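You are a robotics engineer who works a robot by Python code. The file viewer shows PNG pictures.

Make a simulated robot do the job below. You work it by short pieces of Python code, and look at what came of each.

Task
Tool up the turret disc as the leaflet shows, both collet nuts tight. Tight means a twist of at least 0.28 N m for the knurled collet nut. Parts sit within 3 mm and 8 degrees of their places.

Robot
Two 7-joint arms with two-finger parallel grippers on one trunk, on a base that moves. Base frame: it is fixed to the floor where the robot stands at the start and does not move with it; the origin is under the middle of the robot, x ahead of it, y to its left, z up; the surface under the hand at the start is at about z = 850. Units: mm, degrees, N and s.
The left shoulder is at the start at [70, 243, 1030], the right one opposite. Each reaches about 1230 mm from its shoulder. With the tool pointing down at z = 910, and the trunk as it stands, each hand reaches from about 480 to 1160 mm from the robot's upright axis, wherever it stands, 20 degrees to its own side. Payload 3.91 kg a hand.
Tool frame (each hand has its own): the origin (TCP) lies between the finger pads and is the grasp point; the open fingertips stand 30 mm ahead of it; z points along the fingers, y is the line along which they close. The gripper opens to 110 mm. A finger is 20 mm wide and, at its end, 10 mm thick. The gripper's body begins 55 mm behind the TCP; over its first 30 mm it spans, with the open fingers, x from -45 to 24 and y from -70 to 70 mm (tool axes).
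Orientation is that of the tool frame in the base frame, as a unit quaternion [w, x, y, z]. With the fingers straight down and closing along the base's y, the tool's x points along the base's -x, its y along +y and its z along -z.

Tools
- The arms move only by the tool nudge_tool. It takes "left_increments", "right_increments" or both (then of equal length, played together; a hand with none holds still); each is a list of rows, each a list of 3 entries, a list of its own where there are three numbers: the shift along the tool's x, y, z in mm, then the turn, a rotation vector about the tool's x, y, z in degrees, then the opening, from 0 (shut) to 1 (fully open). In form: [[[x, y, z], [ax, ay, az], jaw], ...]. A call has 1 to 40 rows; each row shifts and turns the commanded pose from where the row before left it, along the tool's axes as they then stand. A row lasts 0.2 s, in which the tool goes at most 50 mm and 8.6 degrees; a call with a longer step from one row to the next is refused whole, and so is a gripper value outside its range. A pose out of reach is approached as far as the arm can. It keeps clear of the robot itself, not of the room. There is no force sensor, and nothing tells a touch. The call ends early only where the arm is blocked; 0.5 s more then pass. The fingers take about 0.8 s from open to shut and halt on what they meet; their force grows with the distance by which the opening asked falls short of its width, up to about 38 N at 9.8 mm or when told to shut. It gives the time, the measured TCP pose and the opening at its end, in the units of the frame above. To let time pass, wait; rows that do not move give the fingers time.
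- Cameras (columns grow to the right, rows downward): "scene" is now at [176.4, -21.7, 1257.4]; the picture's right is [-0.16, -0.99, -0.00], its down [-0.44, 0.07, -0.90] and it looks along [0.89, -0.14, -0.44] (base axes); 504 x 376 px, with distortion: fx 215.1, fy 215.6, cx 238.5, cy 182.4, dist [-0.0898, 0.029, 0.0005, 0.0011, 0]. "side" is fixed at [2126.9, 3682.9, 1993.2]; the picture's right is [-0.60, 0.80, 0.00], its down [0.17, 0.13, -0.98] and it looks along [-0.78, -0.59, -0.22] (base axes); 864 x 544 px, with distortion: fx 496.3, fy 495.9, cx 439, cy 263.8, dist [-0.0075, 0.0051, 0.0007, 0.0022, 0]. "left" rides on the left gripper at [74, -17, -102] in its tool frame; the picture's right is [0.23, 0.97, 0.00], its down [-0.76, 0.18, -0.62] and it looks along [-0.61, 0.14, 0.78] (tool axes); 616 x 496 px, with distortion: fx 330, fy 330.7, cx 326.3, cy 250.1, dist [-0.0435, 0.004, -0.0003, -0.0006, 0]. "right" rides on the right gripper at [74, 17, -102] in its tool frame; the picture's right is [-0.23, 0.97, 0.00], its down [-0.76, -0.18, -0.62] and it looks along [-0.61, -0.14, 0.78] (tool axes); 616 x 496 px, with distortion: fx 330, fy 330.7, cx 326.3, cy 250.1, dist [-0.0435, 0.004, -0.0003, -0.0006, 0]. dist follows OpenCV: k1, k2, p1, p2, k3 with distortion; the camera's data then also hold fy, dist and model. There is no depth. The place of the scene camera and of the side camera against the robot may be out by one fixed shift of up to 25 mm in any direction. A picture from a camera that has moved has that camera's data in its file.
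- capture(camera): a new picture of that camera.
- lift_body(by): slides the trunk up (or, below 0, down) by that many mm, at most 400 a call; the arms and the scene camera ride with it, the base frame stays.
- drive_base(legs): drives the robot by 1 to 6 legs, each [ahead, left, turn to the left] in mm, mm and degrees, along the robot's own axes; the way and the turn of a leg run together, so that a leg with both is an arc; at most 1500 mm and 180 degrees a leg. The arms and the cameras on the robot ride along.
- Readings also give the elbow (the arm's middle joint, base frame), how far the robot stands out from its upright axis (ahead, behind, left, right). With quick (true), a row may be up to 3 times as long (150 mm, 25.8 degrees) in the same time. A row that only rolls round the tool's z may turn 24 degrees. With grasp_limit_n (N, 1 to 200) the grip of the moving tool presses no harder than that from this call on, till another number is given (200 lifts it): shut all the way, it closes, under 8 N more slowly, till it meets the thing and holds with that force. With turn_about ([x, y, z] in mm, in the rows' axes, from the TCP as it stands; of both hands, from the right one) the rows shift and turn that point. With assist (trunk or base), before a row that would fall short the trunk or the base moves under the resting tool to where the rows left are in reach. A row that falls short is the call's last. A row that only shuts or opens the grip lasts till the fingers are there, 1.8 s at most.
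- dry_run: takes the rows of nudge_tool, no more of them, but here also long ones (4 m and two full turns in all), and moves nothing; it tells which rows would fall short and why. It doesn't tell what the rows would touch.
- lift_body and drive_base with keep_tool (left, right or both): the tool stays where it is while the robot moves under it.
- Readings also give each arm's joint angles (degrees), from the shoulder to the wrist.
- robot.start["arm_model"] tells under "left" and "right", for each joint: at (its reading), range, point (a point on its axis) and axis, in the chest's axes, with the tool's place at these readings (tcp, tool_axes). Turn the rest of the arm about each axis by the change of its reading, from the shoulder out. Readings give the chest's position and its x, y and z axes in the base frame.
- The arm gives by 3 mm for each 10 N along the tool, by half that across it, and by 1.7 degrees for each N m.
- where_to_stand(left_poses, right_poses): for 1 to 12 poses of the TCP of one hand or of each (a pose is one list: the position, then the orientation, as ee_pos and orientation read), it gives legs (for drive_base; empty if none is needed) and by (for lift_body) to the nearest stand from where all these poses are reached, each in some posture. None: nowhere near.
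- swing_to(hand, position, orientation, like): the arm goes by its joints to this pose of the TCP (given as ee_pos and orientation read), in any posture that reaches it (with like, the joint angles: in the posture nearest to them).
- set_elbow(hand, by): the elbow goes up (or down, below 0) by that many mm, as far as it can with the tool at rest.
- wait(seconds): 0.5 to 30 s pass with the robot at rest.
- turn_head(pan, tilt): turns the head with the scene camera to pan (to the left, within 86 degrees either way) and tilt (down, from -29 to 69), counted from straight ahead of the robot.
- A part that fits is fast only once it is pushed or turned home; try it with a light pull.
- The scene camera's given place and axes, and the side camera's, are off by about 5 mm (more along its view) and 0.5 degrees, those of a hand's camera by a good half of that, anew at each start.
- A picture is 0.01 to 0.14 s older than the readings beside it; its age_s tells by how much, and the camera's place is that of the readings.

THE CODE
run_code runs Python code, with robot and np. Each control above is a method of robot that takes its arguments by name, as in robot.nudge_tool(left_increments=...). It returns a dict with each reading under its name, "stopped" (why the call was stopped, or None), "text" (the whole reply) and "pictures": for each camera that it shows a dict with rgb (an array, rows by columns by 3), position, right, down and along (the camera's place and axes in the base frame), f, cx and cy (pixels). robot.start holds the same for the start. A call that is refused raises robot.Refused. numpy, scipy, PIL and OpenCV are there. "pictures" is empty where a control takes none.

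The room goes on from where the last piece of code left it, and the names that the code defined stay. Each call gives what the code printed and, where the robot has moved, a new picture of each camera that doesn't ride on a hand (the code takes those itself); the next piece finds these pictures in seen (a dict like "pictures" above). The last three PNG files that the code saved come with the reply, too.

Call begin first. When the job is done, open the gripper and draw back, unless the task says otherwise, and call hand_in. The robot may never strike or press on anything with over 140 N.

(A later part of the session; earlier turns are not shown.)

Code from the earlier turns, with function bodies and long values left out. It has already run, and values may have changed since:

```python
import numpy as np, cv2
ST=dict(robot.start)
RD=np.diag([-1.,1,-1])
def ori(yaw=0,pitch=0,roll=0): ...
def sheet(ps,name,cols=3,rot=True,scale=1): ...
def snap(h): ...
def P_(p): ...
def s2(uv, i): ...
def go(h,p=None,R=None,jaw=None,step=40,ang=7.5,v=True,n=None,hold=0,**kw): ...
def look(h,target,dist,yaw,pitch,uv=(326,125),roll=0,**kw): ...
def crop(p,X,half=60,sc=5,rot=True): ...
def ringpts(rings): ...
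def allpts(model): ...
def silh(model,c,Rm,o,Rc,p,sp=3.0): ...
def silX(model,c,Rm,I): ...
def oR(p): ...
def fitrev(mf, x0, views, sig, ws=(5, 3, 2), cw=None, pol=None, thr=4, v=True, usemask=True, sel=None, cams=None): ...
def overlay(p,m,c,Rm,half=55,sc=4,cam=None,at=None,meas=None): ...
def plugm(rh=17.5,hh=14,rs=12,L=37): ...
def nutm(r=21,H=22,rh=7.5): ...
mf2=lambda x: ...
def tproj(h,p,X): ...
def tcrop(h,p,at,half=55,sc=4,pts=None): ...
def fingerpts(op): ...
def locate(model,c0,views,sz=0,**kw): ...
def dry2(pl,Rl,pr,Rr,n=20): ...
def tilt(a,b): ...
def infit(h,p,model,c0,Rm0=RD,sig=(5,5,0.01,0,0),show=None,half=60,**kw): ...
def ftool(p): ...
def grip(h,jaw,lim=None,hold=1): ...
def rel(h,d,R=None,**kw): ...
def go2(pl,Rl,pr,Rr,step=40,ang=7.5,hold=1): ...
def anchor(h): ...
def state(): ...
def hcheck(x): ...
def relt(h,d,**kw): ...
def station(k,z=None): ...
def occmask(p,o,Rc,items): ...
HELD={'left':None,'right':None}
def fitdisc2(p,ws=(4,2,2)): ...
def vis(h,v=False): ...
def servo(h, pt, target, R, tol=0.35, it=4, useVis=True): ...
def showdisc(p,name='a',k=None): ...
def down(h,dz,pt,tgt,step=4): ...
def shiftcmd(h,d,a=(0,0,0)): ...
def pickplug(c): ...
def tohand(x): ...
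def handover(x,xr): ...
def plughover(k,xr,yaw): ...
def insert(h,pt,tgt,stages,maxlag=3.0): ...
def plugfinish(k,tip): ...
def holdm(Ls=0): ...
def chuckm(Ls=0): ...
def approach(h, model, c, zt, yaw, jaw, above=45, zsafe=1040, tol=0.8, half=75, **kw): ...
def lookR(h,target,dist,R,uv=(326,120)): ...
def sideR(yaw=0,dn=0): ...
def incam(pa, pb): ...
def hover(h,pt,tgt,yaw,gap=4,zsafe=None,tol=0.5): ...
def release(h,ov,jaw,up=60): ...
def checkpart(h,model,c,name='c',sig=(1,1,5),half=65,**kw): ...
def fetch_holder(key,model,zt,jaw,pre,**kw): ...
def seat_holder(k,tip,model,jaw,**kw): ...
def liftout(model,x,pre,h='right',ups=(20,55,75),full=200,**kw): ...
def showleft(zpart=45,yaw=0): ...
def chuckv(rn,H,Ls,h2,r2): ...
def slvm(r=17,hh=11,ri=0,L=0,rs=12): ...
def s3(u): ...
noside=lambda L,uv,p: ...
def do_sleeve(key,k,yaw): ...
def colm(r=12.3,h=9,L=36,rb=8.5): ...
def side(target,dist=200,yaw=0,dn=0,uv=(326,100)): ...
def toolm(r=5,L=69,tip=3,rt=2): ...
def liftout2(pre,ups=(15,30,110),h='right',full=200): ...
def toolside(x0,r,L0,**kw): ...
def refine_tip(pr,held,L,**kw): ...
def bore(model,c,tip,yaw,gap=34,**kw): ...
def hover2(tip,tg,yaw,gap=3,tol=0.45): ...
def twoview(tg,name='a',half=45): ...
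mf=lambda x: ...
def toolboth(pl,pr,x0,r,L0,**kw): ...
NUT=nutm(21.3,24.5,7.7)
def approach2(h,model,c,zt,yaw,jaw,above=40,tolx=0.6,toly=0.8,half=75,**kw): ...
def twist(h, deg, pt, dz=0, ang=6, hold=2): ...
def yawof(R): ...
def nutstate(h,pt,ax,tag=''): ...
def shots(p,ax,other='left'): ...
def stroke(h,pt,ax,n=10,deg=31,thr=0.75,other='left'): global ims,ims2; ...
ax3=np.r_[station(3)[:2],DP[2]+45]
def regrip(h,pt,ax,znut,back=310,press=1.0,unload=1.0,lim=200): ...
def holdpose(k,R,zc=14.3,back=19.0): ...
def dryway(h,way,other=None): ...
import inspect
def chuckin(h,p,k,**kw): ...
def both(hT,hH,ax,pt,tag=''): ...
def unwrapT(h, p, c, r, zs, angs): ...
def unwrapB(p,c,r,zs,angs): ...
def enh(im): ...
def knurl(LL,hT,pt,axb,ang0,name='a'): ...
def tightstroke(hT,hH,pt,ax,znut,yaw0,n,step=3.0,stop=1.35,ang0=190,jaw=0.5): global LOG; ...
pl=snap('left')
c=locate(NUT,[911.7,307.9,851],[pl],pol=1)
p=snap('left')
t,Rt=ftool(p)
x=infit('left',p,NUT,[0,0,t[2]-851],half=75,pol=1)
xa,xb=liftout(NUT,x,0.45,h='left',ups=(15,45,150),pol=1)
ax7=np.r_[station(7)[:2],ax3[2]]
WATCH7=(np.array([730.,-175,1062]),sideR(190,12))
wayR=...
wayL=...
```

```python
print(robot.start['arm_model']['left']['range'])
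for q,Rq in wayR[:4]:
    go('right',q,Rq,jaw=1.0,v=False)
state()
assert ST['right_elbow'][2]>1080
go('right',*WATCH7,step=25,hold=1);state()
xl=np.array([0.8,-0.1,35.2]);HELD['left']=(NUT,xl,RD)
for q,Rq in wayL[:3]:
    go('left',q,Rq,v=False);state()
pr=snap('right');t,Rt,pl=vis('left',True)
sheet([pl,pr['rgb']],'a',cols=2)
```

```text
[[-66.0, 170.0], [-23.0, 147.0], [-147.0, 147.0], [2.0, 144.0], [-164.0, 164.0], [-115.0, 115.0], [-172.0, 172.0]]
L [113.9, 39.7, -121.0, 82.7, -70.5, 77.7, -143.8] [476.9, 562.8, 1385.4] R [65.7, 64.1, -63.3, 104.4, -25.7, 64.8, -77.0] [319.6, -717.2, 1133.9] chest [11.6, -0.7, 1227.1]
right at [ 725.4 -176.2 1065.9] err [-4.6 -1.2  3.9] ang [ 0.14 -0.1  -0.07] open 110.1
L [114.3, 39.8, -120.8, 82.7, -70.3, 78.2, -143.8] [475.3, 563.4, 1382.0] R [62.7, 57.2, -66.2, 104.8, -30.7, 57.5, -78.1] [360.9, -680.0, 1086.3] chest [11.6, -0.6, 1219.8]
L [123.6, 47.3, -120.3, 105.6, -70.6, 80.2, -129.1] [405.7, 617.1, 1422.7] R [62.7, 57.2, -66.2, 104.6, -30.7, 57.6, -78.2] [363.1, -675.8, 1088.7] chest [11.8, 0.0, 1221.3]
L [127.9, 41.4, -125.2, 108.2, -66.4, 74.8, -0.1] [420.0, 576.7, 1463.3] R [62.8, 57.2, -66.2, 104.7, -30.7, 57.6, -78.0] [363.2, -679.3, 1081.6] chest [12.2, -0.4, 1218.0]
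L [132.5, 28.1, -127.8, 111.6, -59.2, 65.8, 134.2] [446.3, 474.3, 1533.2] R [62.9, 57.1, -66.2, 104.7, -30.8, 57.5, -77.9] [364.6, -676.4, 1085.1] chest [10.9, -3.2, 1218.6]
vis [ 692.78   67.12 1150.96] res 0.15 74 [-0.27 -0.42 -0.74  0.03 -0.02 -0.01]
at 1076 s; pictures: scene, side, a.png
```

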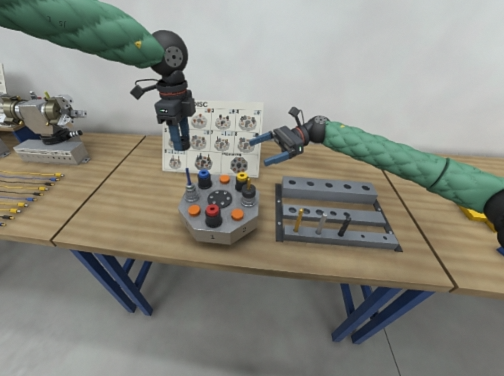

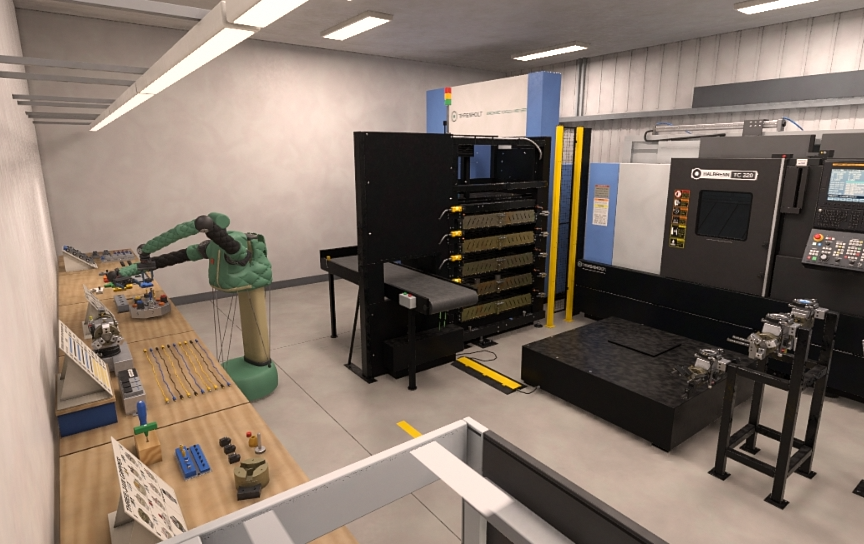

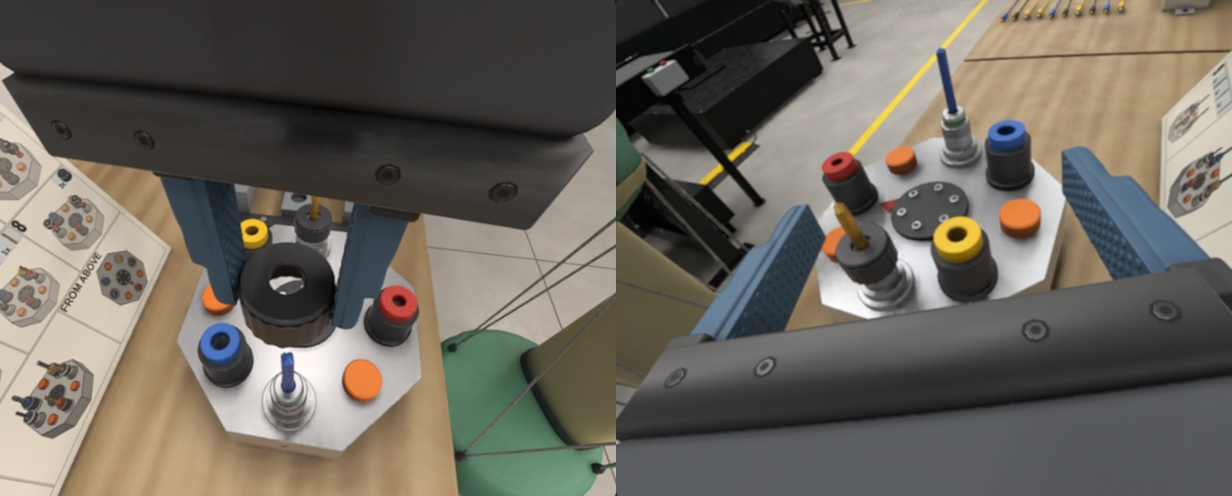

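```python
p=snap('left');x=infit('left',p,NUT,xl,half=85,sig=(3,3,3,0,0),pol=1,usemask=False)
R=ori(272)
tg=np.r_[692.75,67.6,1053]
go('left',tg-R@xl+[0,0,12],R,step=20,hold=2);state()
p=servo('left',xl,tg,R,tol=0.5,it=4)
pr=snap('right');print(fitdisc2(pr))
sheet([crop(p,tg-[0,0,10],90,4),crop(pr,tg-[0,0,10],60,6,rot=False)],'a',cols=2)
```

```text
fit [ 0.51 -0.04 35.59  0.    0.  ] res 0.44 [102]
left at [ 691.9   66.8 1100.6] err [-0.98 -0.    0.4 ] ang [ 0.41 -0.24 -0.22] open 42.1
L [132.1, 25.3, -133.1, 112.8, -60.0, 59.3, 156.4] [454.8, 449.6, 1534.0] R [62.9, 57.1, -66.3, 104.7, -30.8, 57.5, -77.9] [363.4, -676.0, 1084.3] chest [11.1, -2.8, 1218.7]
 servo err [  0.9   -1.14 -12.32] [-0.37  0.23  0.2 ]
 servo err [ 0.15 -0.87 -0.87] [ 0.05  0.05 -0.24]
 servo err [-0.18  0.1   0.16] [ 0.07  0.09 -0.23]
(np.float64(0.2044341110679707), np.int64(95), array([-0.75, -0.79,  0.46,  0.04, -0.04, -0.  ]))
at 1078 s; pictures: scene, side, a.png
```

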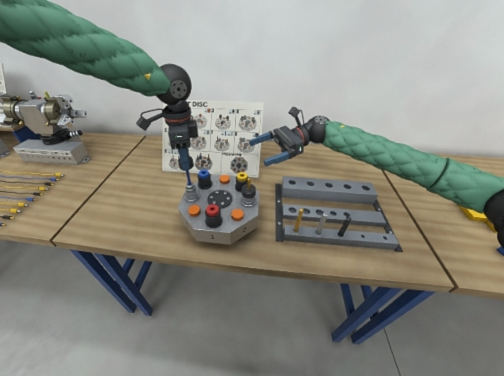

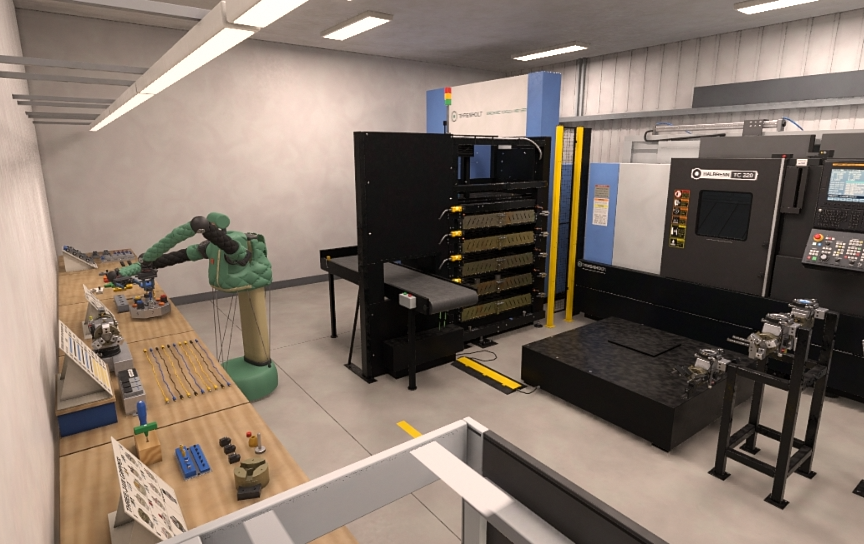

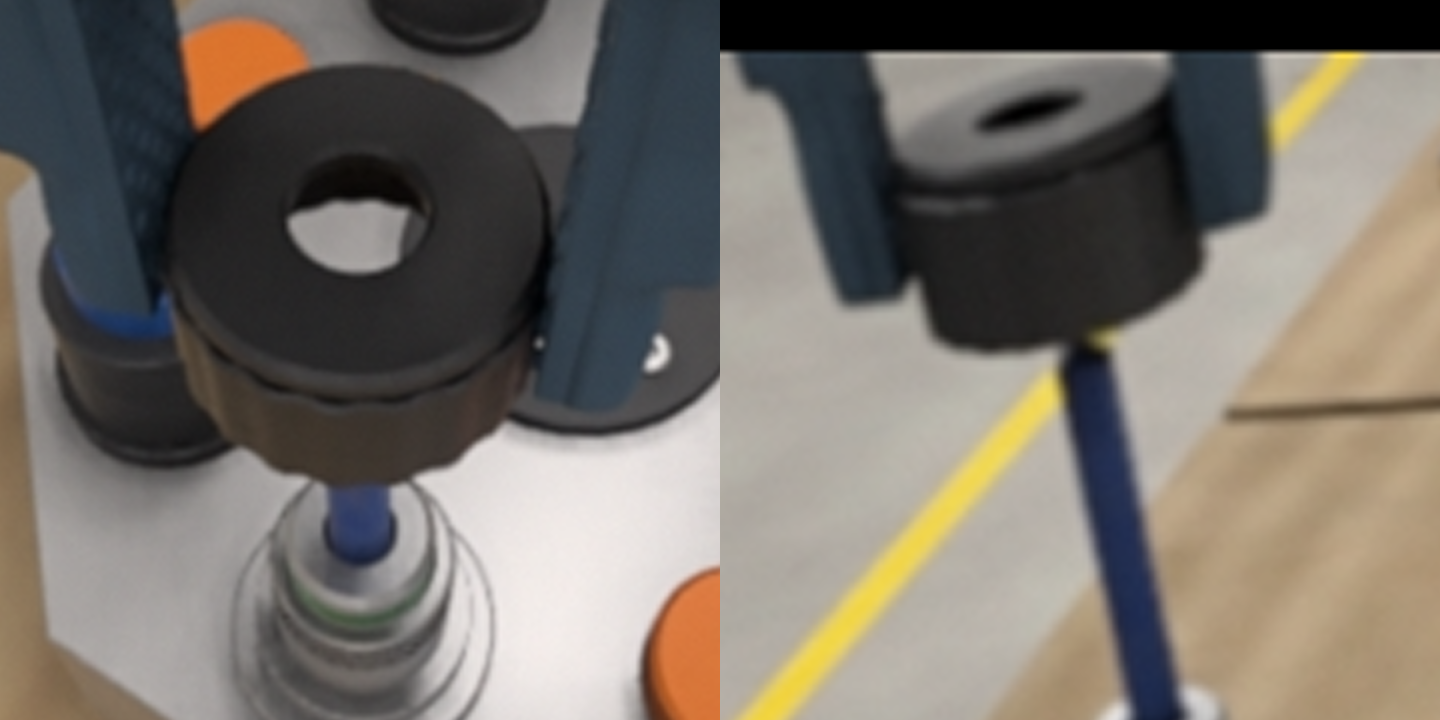

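```python
xl=np.array([0.55,-0.05,35.5]);HELD['left']=(NUT,xl,RD)
ims=[]
for dz in (20,8,6,6):
    e,lag,p=down('left',dz,xl,ax7,step=5);ims.append(tcrop('left',p,xl-[0,0,20],half=70,sc=3))
    if np.hypot(*e[:2])>1.8: break
sheet(ims,'a',cols=4)
```

```text
down 20 pt-tgt [ 0.8  -1.46 59.04] lag [-0.45  0.13  0.93] tilt [ 0.38 -0.32  0.04] 42.1
down 8 pt-tgt [ 0.82 -0.98 51.13] lag [-0.45  0.67  1.02] tilt [ 0.28 -0.36  0.06] 42.1
down 6 pt-tgt [ 1.28 -0.9  44.62] lag [0.01 0.71 0.51] tilt [ 0.34 -0.36  0.05] 42.1
down 6 pt-tgt [ 0.12 -0.6  38.38] lag [-1.17  1.04  0.27] tilt [ 0.3  -0.39  0.06] 42.1
at 1082 s; pictures: scene, side, a.png
```

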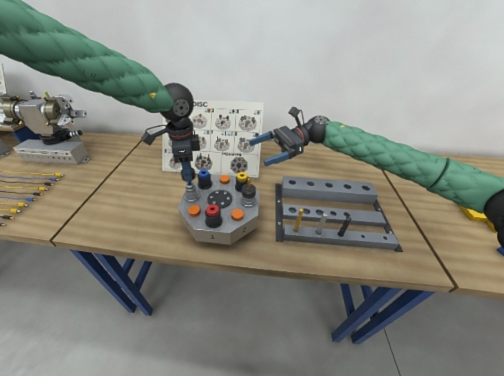

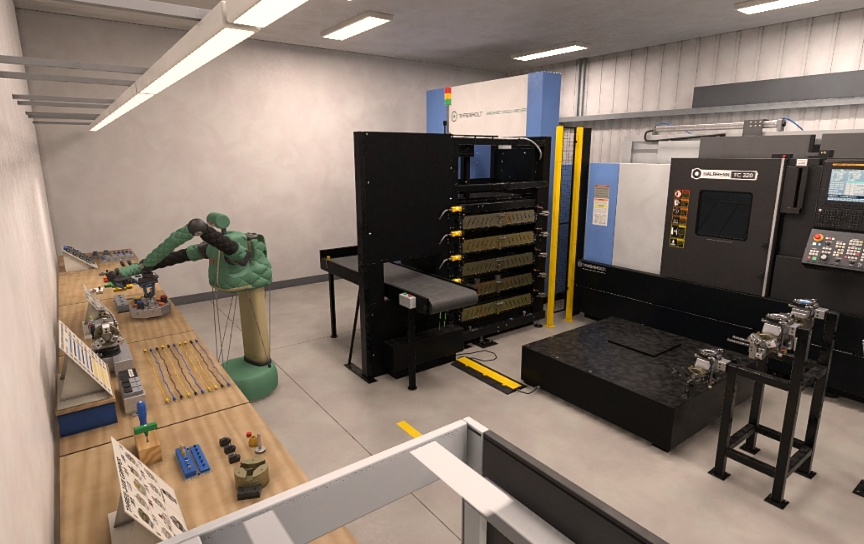

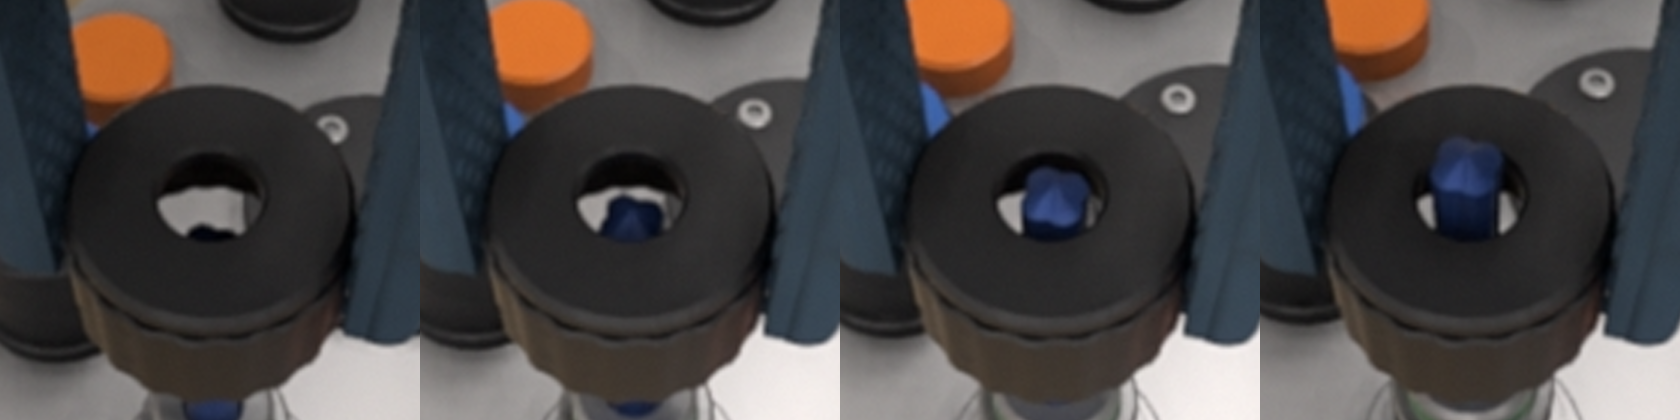

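```python
e,lag,p=down('left',24,xl,ax7,step=6)
p=servo('left',xl,ax7+[0,0,14],R,tol=0.5,it=3)
e,lag,p=down('left',11,xl,ax7,step=4)
p=servo('left',xl,ax7+[0,0,3],R,tol=0.4,it=4);state()
pr=snap('right');fitdisc2(pr)
sheet([crop(p,ax7+[0,0,20],90,4),crop(pr,ax7+[0,0,20],60,6,rot=False)],'a',cols=2)
```

```text
down 24 pt-tgt [ 1.21 -0.32 14.51] lag [-0.   1.3  0.4] tilt [ 0.32 -0.26  0.04] 42.1
 servo err [-1.22  0.33 -0.5 ] [ 0.05  0.03 -0.24]
 servo err [-0.02  0.56 -0.1 ] [ 0.02  0.05 -0.2 ]
 servo err [ 0.44 -1.04 -0.58] [ 0.08  0.12 -0.25]
 servo err [ 0.2  -0.04  0.25] [ 0.02  0.1  -0.25]
down 11 pt-tgt [-0.22 -0.01  1.93] lag [-0.55  1.66 -0.14] tilt [ 0.33 -0.28  0.05] 42.1
 servo err [0.2  0.   1.06] [ 0.03  0.05 -0.24]
L [126.6, 22.9, -137.0, 113.3, -65.7, 51.9, 160.1] [495.5, 428.3, 1500.7] R [62.8, 57.1, -66.3, 104.7, -30.8, 57.5, -78.0] [366.4, -678.2, 1083.8] chest [12.2, -2.4, 1219.7]
at 1087 s; pictures: scene, side, a.png
```

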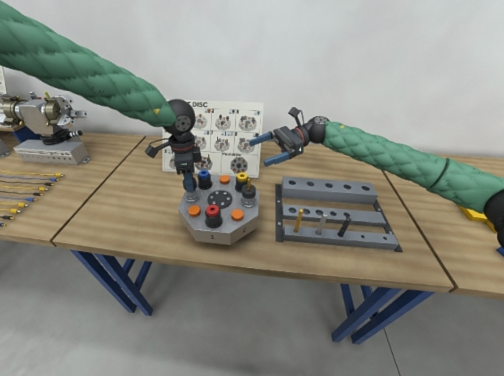

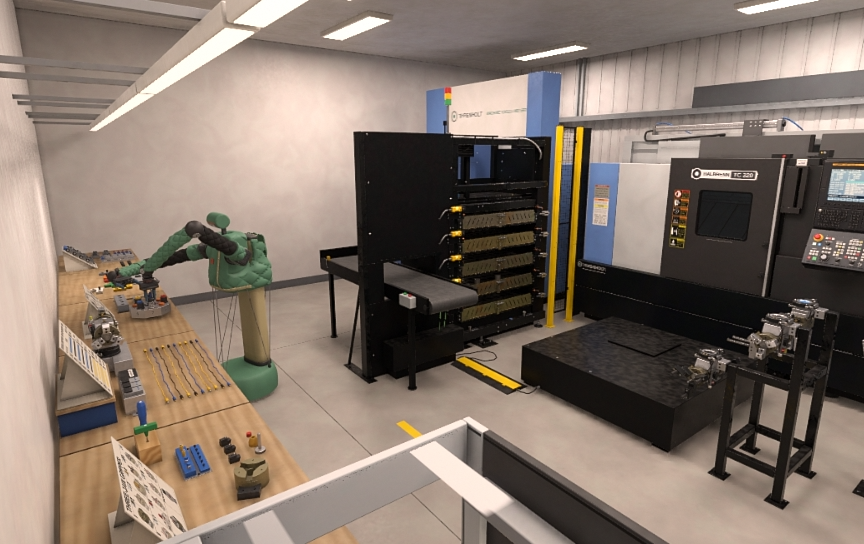

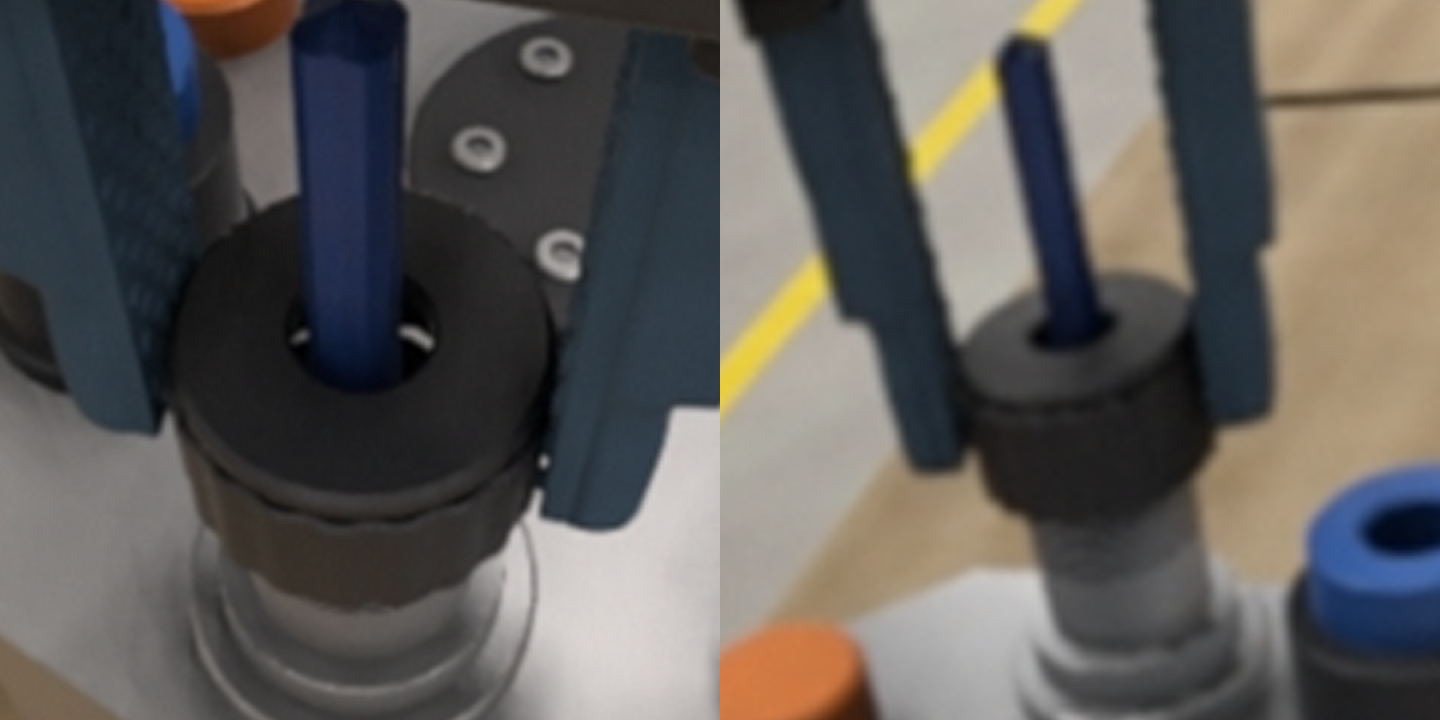

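```python
e,ov,p=insert('left',xl,ax7,[3,2,2,1.5],maxlag=1.6)
pr=snap('right');fitdisc2(pr)
x=infit('left',p,NUT,xl,half=85,sig=(3,3,3,0,0),pol=1,usemask=False)
sheet([crop(p,ax7+[0,0,20],90,4),crop(pr,ax7+[0,0,20],60,6,rot=False)],'a',cols=2)
```

```text
down 3 pt-tgt [ 0.12  0.06 -0.7 ] lag [-0.24  1.73  0.23] tilt [ 0.33 -0.33  0.07] 42.1
down 2 pt-tgt [ 0.1  -0.41 -2.68] lag [-0.24  1.26  0.25] tilt [ 0.33 -0.3   0.08] 42.1
down 2 pt-tgt [ 0.2  -0.12 -4.  ] lag [-0.09  1.58  0.93] tilt [ 0.28 -0.21  0.07] 42.1
down 1.5 pt-tgt [ 0.25 -0.23 -4.04] lag [-0.07  1.43  2.39] tilt [ 0.34 -0.26  0.03] 42.1
contact, overtravel 2.5
fit [ 0.7  -0.03 35.54  0.    0.  ] res 0.44 [120]
at 1090 s; pictures: scene, side, a.png
```

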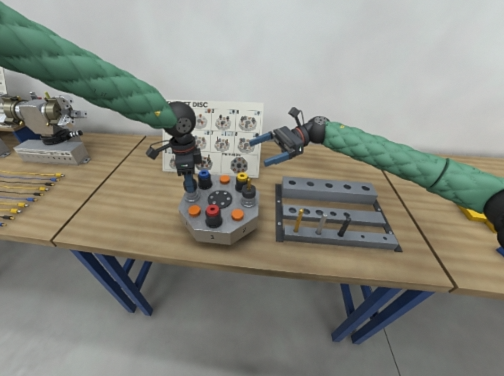

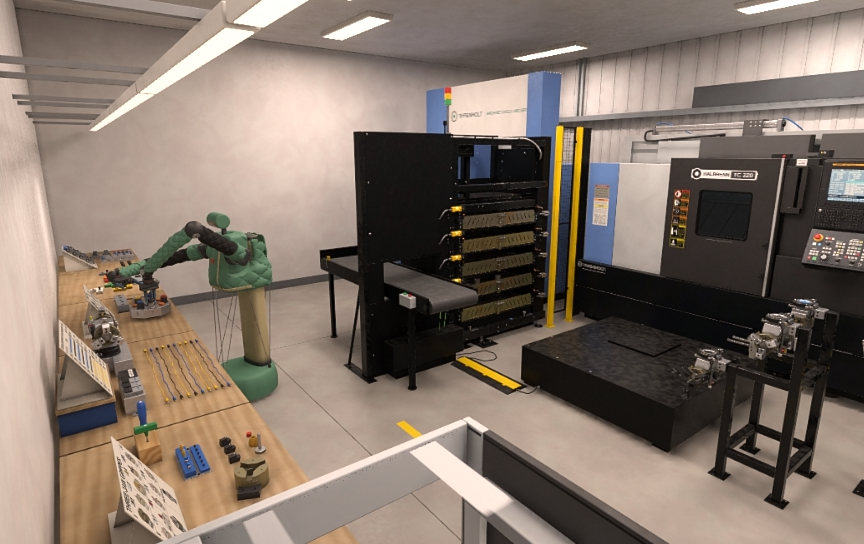

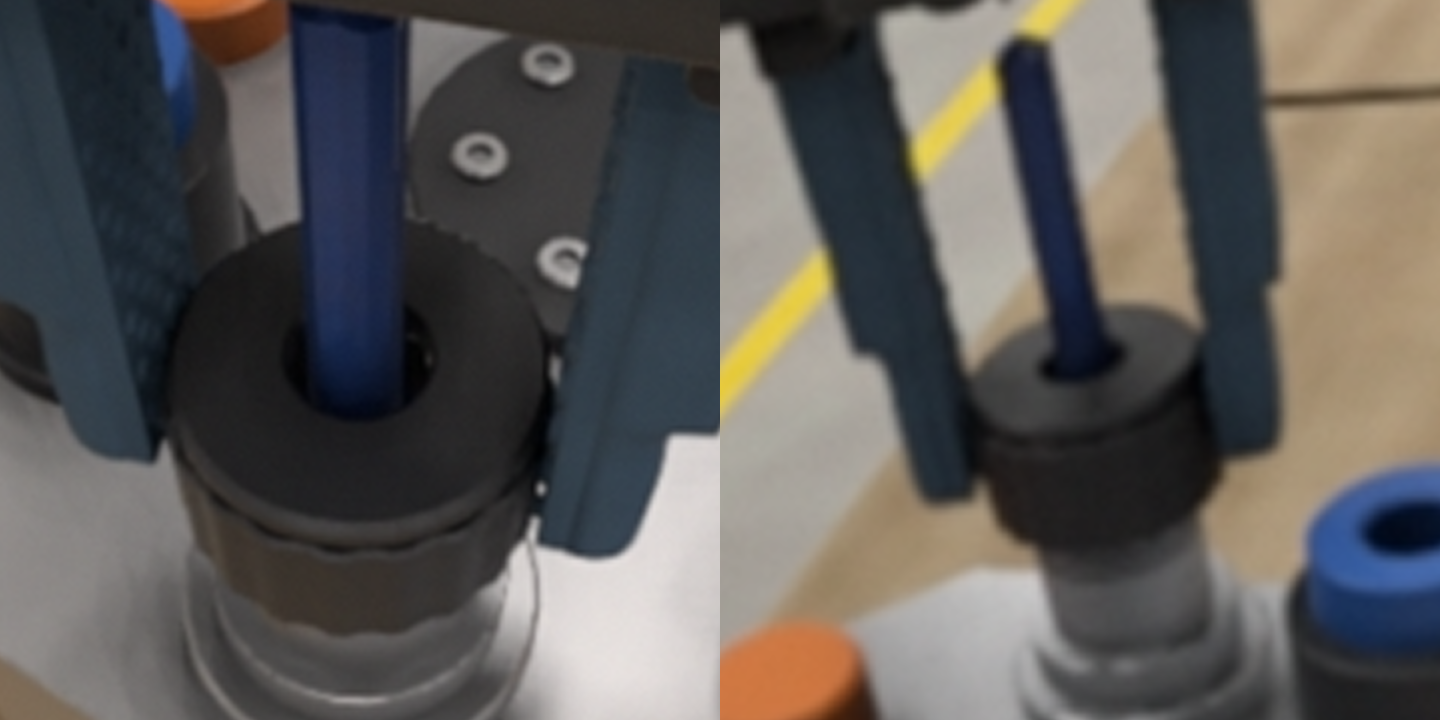

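```python
rel('left',[0,0,0.5],v=False)
out=stroke('left',xl,ax7,n=10,deg=31,thr=0.8,other='right');state()
```

```text
start yaw -88 nut [ 0.26 -0.24 -4.03] lag [-0.07  1.41  1.9 ] rot [ 0.35 -0.27  0.03] j7 160.2 op 42.1
 yaw -119 nut [ 0.46 -0.25 -4.18] lag [0.1  1.39 1.87] rot [ 0.38 -0.31 -0.04] j7 133.0 op 42.1
 yaw -150 nut [ 0.78 -0.52 -4.14] lag [0.48 1.18 2.04] rot [ 0.28 -0.22 -0.04] j7 102.9 op 42.1
 yaw 179 nut [ 0.41 -0.77 -4.37] lag [0.01 0.97 1.95] rot [ 0.22 -0.39  0.08] j7 72.8 op 42.1
 yaw 148 nut [ 0.52 -0.82 -4.03] lag [0.18 0.98 2.42] rot [ 0.12 -0.3   0.03] j7 42.2 op 42.1
 yaw 117 nut [ 0.55 -1.32 -4.22] lag [0.36 0.39 2.35] rot [ 0.26 -0.05  0.01] j7 11.6 op 42.1
vis [ 692.66   66.24 1005.08] res 0.18 41 [-0.05  0.26 -0.31 -0.01  0.01 -0.  ]
 yaw 86 nut [ 0.08 -1.33 -3.99] lag [-0.1   0.44  2.72] rot [ 0.17 -0.03 -0.23] j7 -19.3 op 42.1
vis [ 692.88   66.54 1004.59] res 0.16 42 [ 0.22  0.45  0.43 -0.02  0.01  0.  ]
 yaw 55 nut [ 0.13 -0.82 -4.49] lag [-0.07  0.7   2.35] rot [ 0.57 -0.08 -0.26] j7 -49.9 op 41.8
vis [ 692.85   66.76 1004.39] res 0.18 55 [ 0.41 -0.25 -0.22  0.01  0.01 -0.  ]
 yaw 24 nut [ 0.09 -0.57 -4.68] lag [-0.3   0.99  2.28] rot [ 0.51 -0.38 -0.22] j7 -80.7 op 41.8
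 yaw -7 nut [ 0.05 -0.67 -4.75] lag [-0.35  0.93  2.34] rot [ 0.44 -0.39 -0.27] j7 -111.6 op 41.8
 yaw -38 nut [ 0.26 -0.64 -5.  ] lag [-0.13  1.02  2.22] rot [ 0.34 -0.37 -0.43] j7 -142.8 op 41.8
L [105.4, 34.9, -110.7, 113.3, -83.7, 74.0, -142.8] [520.5, 524.6, 1330.7] R [62.7, 57.1, -66.2, 104.7, -30.8, 57.5, -78.1] [364.9, -679.0, 1086.8] chest [12.1, -1.9, 1221.5]
at 1107 s; pictures: scene, side, a.png
```

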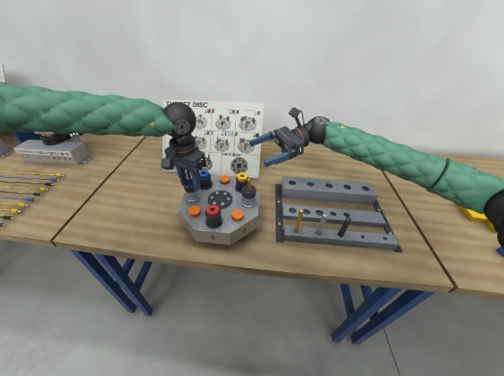

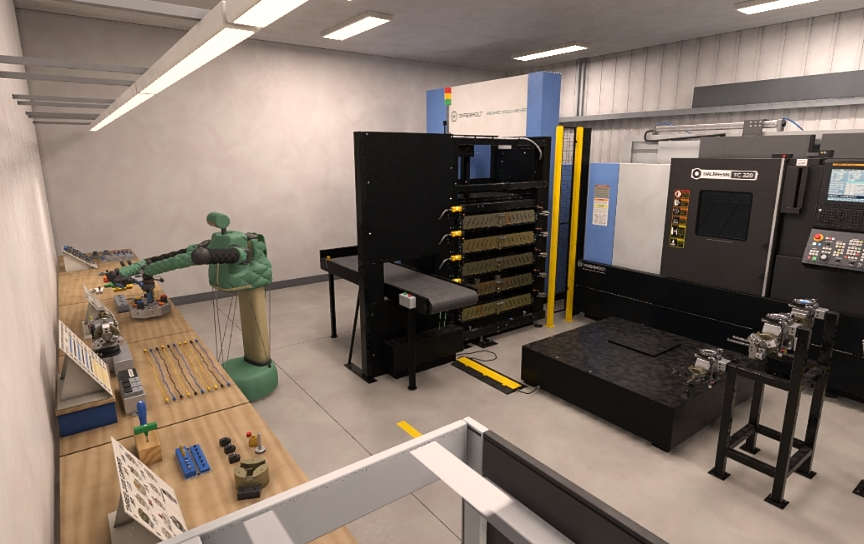

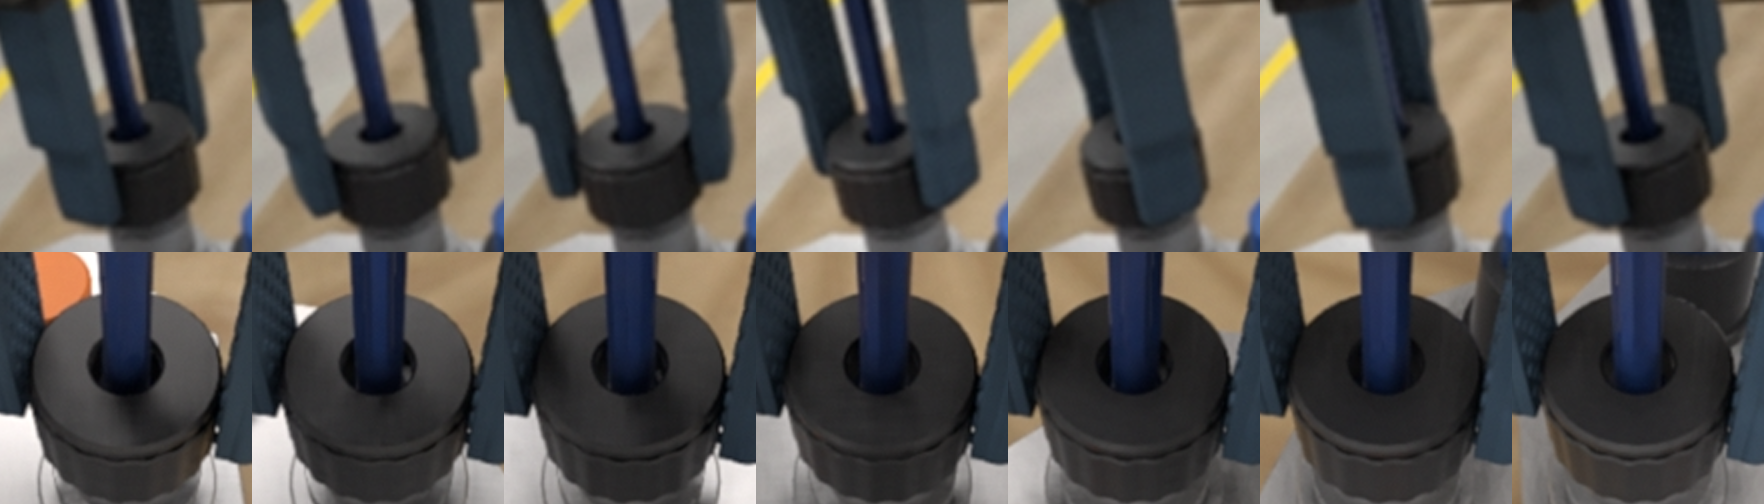

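```python
regrip('left',xl,ax7,-5.0,back=305,press=1.0,unload=1.5)
p=snap('left');x=infit('left',p,NUT,xl,half=85,sig=(3,3,3,0,0),pol=1,usemask=False)
out=stroke('left',xl,ax7,n=10,deg=31,thr=0.8,other='right');state()
```

```text
left opening 54.7 err [-0.41 -0.81  1.75]
 servo err [-0.2   0.41 -1.32] [ 0.06 -0.03 -0.  ]
 servo err [0.3  0.29 0.48] [0.03 0.01 0.05]
left opening 48.6 err [ 0.49  0.07 -0.08]
left opening 42.7 err [ 0.39 -0.23 -0.58]
left opening 42.4 err [ 0.39 -0.23 -0.58]
fit [ 0.96  0.03 35.25  0.    0.  ] res 0.48 [118]
start yaw -93 nut [ 0.14 -0.38 -5.42] lag [-0.04 -0.53  0.58] rot [ 0.21 -0.28 -0.13] j7 158.2 op 42.4
 yaw -124 nut [ 0.35 -0.62 -5.61] lag [ 0.22 -0.8   0.51] rot [ 0.28 -0.2   0.09] j7 128.4 op 42.4
 yaw -155 nut [ 0.41 -0.54 -5.74] lag [ 0.42 -0.66  0.51] rot [ 0.17  0.02 -0.07] j7 97.8 op 42.4
 yaw 174 nut [ 0.45 -0.55 -5.77] lag [ 0.52 -0.72  0.62] rot [0.24 0.12 0.06] j7 67.3 op 42.4
 yaw 143 nut [ 0.47 -0.83 -5.57] lag [ 0.56 -1.08  0.94] rot [ 0.39  0.15 -0.11] j7 36.6 op 42.4
 yaw 112 nut [ 0.24 -0.94 -5.94] lag [ 0.34 -1.02  0.7 ] rot [0.11 0.17 0.08] j7 6.0 op 42.4
vis [ 692.98   66.73 1003.39] res 0.12 43 [ 1.04  0.18  0.05 -0.01  0.03  0.02]
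 yaw 81 nut [ 0.17 -1.02 -5.68] lag [ 0.19 -1.13  1.09] rot [ 0.15  0.04 -0.14] j7 -24.8 op 42.4
vis [ 693.55   66.88 1002.94] res 0.12 44 [ 0.92  0.27  0.22 -0.01  0.03  0.01]
 yaw 50 nut [ 0.33 -0.72 -6.13] lag [ 0.5  -0.89  0.77] rot [ 0.26  0.27 -0.15] j7 -55.7 op 42.4
 yaw 19 nut [ 0.01 -0.48 -6.25] lag [ 0.09 -0.64  0.78] rot [ 0.24  0.13 -0.14] j7 -86.4 op 42.4
 yaw -12 nut [-0.14 -0.24 -6.39] lag [-0.36 -0.36  0.77] rot [ 0.18 -0.34 -0.17] j7 -117.0 op 42.4
 yaw -43 nut [ 0.03 -0.37 -6.81] lag [-0.16 -0.44  0.48] rot [ 0.09 -0.29 -0.29] j7 -148.1 op 42.4
L [104.9, 35.0, -110.3, 113.2, -83.9, 74.5, -148.1] [519.4, 525.3, 1325.6] R [62.8, 57.1, -66.2, 104.7, -30.8, 57.5, -78.0] [362.1, -676.7, 1084.8] chest [11.4, -1.1, 1220.3]
at 1138 s; pictures: scene, side, a.png
```

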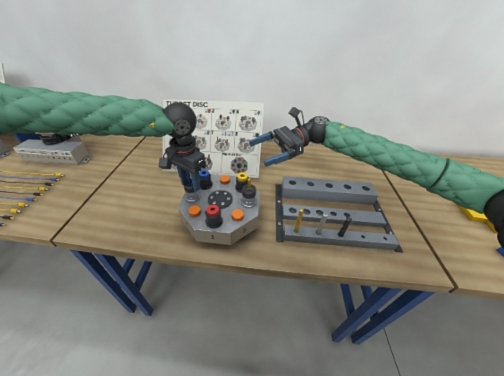

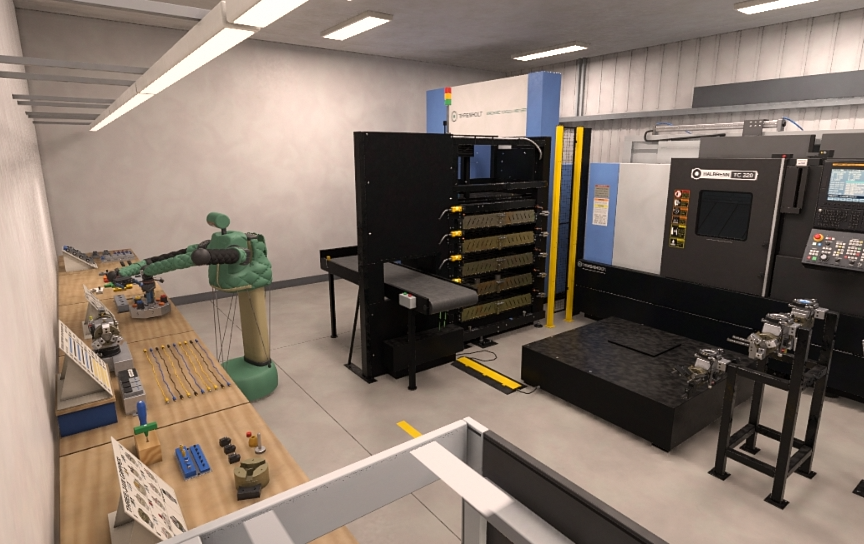

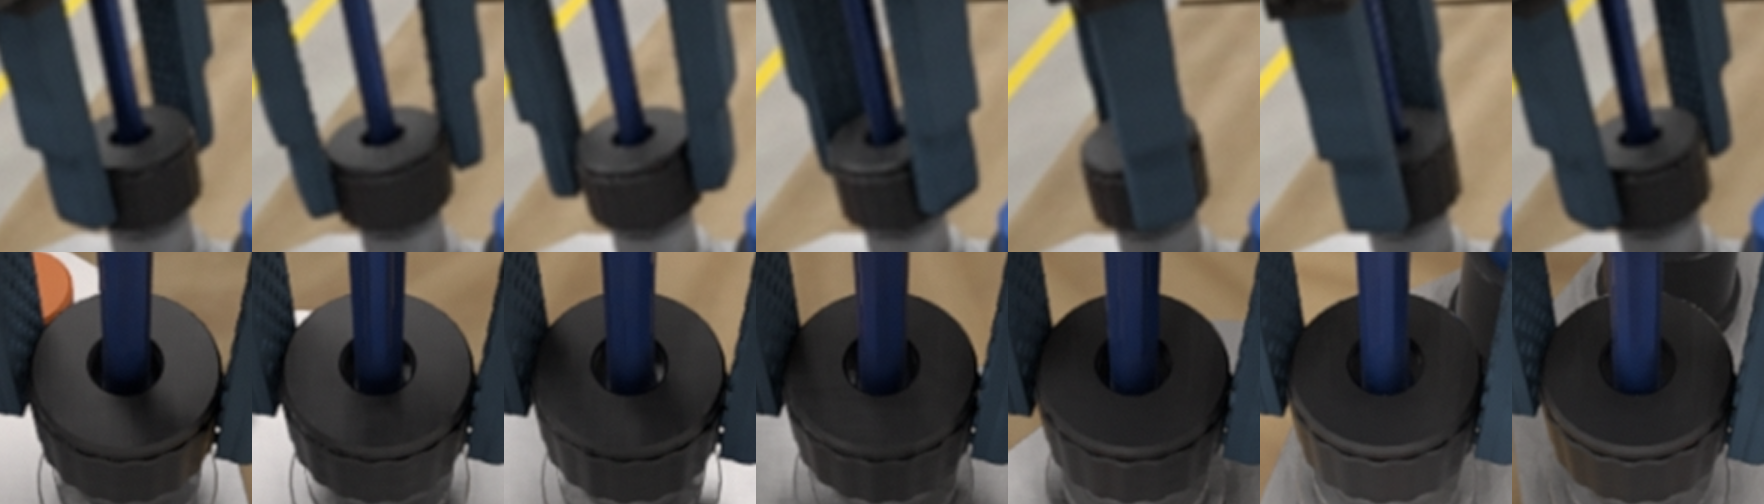

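```python
for zn in (-6.3,-7.6):
    regrip('left',xl,ax7,zn+0.3,back=310,press=1.0,unload=0.5)
    p=snap('left');x=infit('left',p,NUT,xl,half=85,sig=(3,3,3,0,0),pol=1,usemask=False)
    out=stroke('left',xl,ax7,n=10,deg=31,thr=0.8,other='right');state()
    if len(out)<10: break
```

```text
left opening 55.3 err [ 0.1  -0.94  1.02]
 servo err [0.43 0.99 0.15] [-0.   -0.01  0.  ]
 servo err [ 0.11 -0.17  0.36] [0.02 0.   0.01]
left opening 48.2 err [ 0.31  0.32 -0.11]
left opening 42.2 err [ 0.61  0.52 -0.31]
left opening 42.0 err [ 0.61  0.52 -0.31]
fit [-0.08  0.08 35.51  0.    0.  ] res 0.48 [115]
start yaw -93 nut [-0.13  0.77 -6.37] lag [-0.05  0.68  0.59] rot [ 0.16  0.12 -0.03] j7 158.1 op 42.0
 yaw -124 nut [ 0.88  0.56 -6.72] lag [0.86 0.44 0.37] rot [ 0.2  -0.03 -0.14] j7 128.0 op 42.0
 yaw -155 nut [ 0.89  0.1  -6.72] lag [0.91 0.07 0.5 ] rot [ 0.04  0.01 -0.09] j7 97.7 op 42.0
 yaw 174 nut [ 0.82 -0.41 -6.96] lag [ 0.81 -0.49  0.39] rot [ 0.12 -0.04  0.22] j7 67.6 op 42.0
 yaw 143 nut [ 1.45 -0.59 -6.67] lag [ 1.46 -0.64  0.81] rot [ 0.07 -0.   -0.18] j7 36.5 op 42.0
vis [ 693.21   66.84 1002.22] res 0.21 55 [-0.39  0.54  0.63 -0.03 -0.01 -0.01]
 yaw 112 nut [ 0.7  -0.99 -6.85] lag [ 0.7  -0.98  0.76] rot [-0.02 -0.01 -0.13] j7 5.7 op 42.0
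vis [ 693.25   66.48 1002.73] res 0.18 46 [ 0.35  0.66 -0.02 -0.02  0.01  0.01]
 yaw 81 nut [ 0.43 -1.38 -6.34] lag [ 0.46 -1.4   1.4 ] rot [ 0.04  0.02 -0.03] j7 -24.9 op 42.0
vis [ 693.44   66.97 1002.33] res 0.17 46 [ 0.93  0.43  0.4  -0.02  0.03  0.02]
 yaw 50 nut [ 0.23 -0.8  -6.74] lag [ 0.37 -0.82  1.13] rot [ 0.03  0.2  -0.18] j7 -55.9 op 42.0
 yaw 19 nut [-0.37 -0.65 -6.68] lag [-0.3  -0.8   1.32] rot [ 0.25  0.08 -0.04] j7 -86.6 op 42.0
 yaw -13 nut [-0.44  0.19 -6.65] lag [-0.42  0.23  1.48] rot [-0.07  0.   -0.26] j7 -117.5 op 42.2
 yaw -44 nut [-0.29  0.55 -6.96] lag [-0.34  0.7   1.3 ] rot [-0.24 -0.1  -0.45] j7 -148.6 op 42.2
L [104.7, 35.2, -110.2, 113.2, -83.8, 74.4, -148.6] [521.8, 527.5, 1328.8] R [62.7, 57.1, -66.3, 104.7, -30.8, 57.5, -78.1] [360.5, -679.3, 1087.2] chest [12.3, -2.2, 1221.6]
left opening 54.9 err [0.6  0.2  3.09]
 servo err [ 0.5  -0.04 -1.32] [-0.18  0.11 -0.  ]
 servo err [ 0.2  -0.25 -0.1 ] [-0.17  0.19  0.  ]
left opening 48.0 err [ 0.57 -1.78  0.96]
left opening 41.7 err [ 0.07 -1.98 -0.54]
left opening 41.1 err [ 0.07 -1.68 -0.54]
fit [ 1.03  0.09 35.14  0.    0.  ] res 0.51 [120]
start yaw -93 nut [-0.25  0.01 -7.39] lag [-0.19  0.24  0.94] rot [-0.4   0.1   0.05] j7 158.3 op 41.0
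 yaw -124 nut [ 0.05  0.03 -7.74] lag [0.18 0.2  0.72] rot [-0.29  0.22 -0.13] j7 128.0 op 41.3
 yaw -156 nut [ 0.04  0.14 -8.06] lag [0.14 0.19 0.53] rot [-0.09  0.17 -0.29] j7 97.6 op 41.3
 yaw 173 nut [ 0.33 -0.15 -8.06] lag [ 0.41 -0.17  0.66] rot [ 0.03  0.13 -0.27] j7 67.0 op 41.3
 yaw 143 nut [ 0.61  0.09 -8.05] lag [0.67 0.05 0.8 ] rot [ 0.05  0.11 -0.14] j7 36.5 op 41.3
vis [ 692.66   68.39 1001.06] res 0.42 62 [ 0.36  0.19 -0.29 -0.    0.02  0.  ]
 yaw 112 nut [ 0.12  0.4  -8.01] lag [0.12 0.42 0.96] rot [-0.05 -0.   -0.07] j7 5.7 op 41.3
vis [ 693.21   67.95 1001.46] res 0.14 44 [ 0.43  0.05 -0.14 -0.    0.02  0.01]
 yaw 80 nut [ 0.29 -0.12 -7.61] lag [ 0.32 -0.05  1.49] rot [-0.13  0.04 -0.31] j7 -25.4 op 41.3
vis [ 693.5    68.29 1000.77] res 0.17 44 [ 0.28  0.1   0.25 -0.    0.01 -0.01]
 yaw 50 nut [ 0.33  0.34 -8.3 ] lag [0.29 0.45 0.93] rot [-0.2  -0.06 -0.16] j7 -56.1 op 41.3
 yaw 19 nut [ 0.08  0.26 -8.47] lag [0.09 0.44 0.89] rot [-0.3   0.02 -0.16] j7 -87.0 op 41.3
 yaw -13 nut [-0.07  0.19 -8.44] lag [0.05 0.3  1.04] rot [-0.2   0.19 -0.41] j7 -118.1 op 41.3
 yaw -44 nut [ 0.24  0.15 -8.62] lag [0.28 0.25 1.  ] rot [-0.19  0.07 -0.45] j7 -148.9 op 41.3
L [104.8, 35.1, -110.0, 112.9, -83.4, 74.8, -148.9] [519.6, 528.1, 1321.4] R [63.0, 57.1, -66.2, 104.7, -30.8, 57.5, -77.8] [364.7, -680.3, 1081.8] chest [11.9, -2.5, 1216.5]
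at 1201 s; pictures: scene, side, a.png
```

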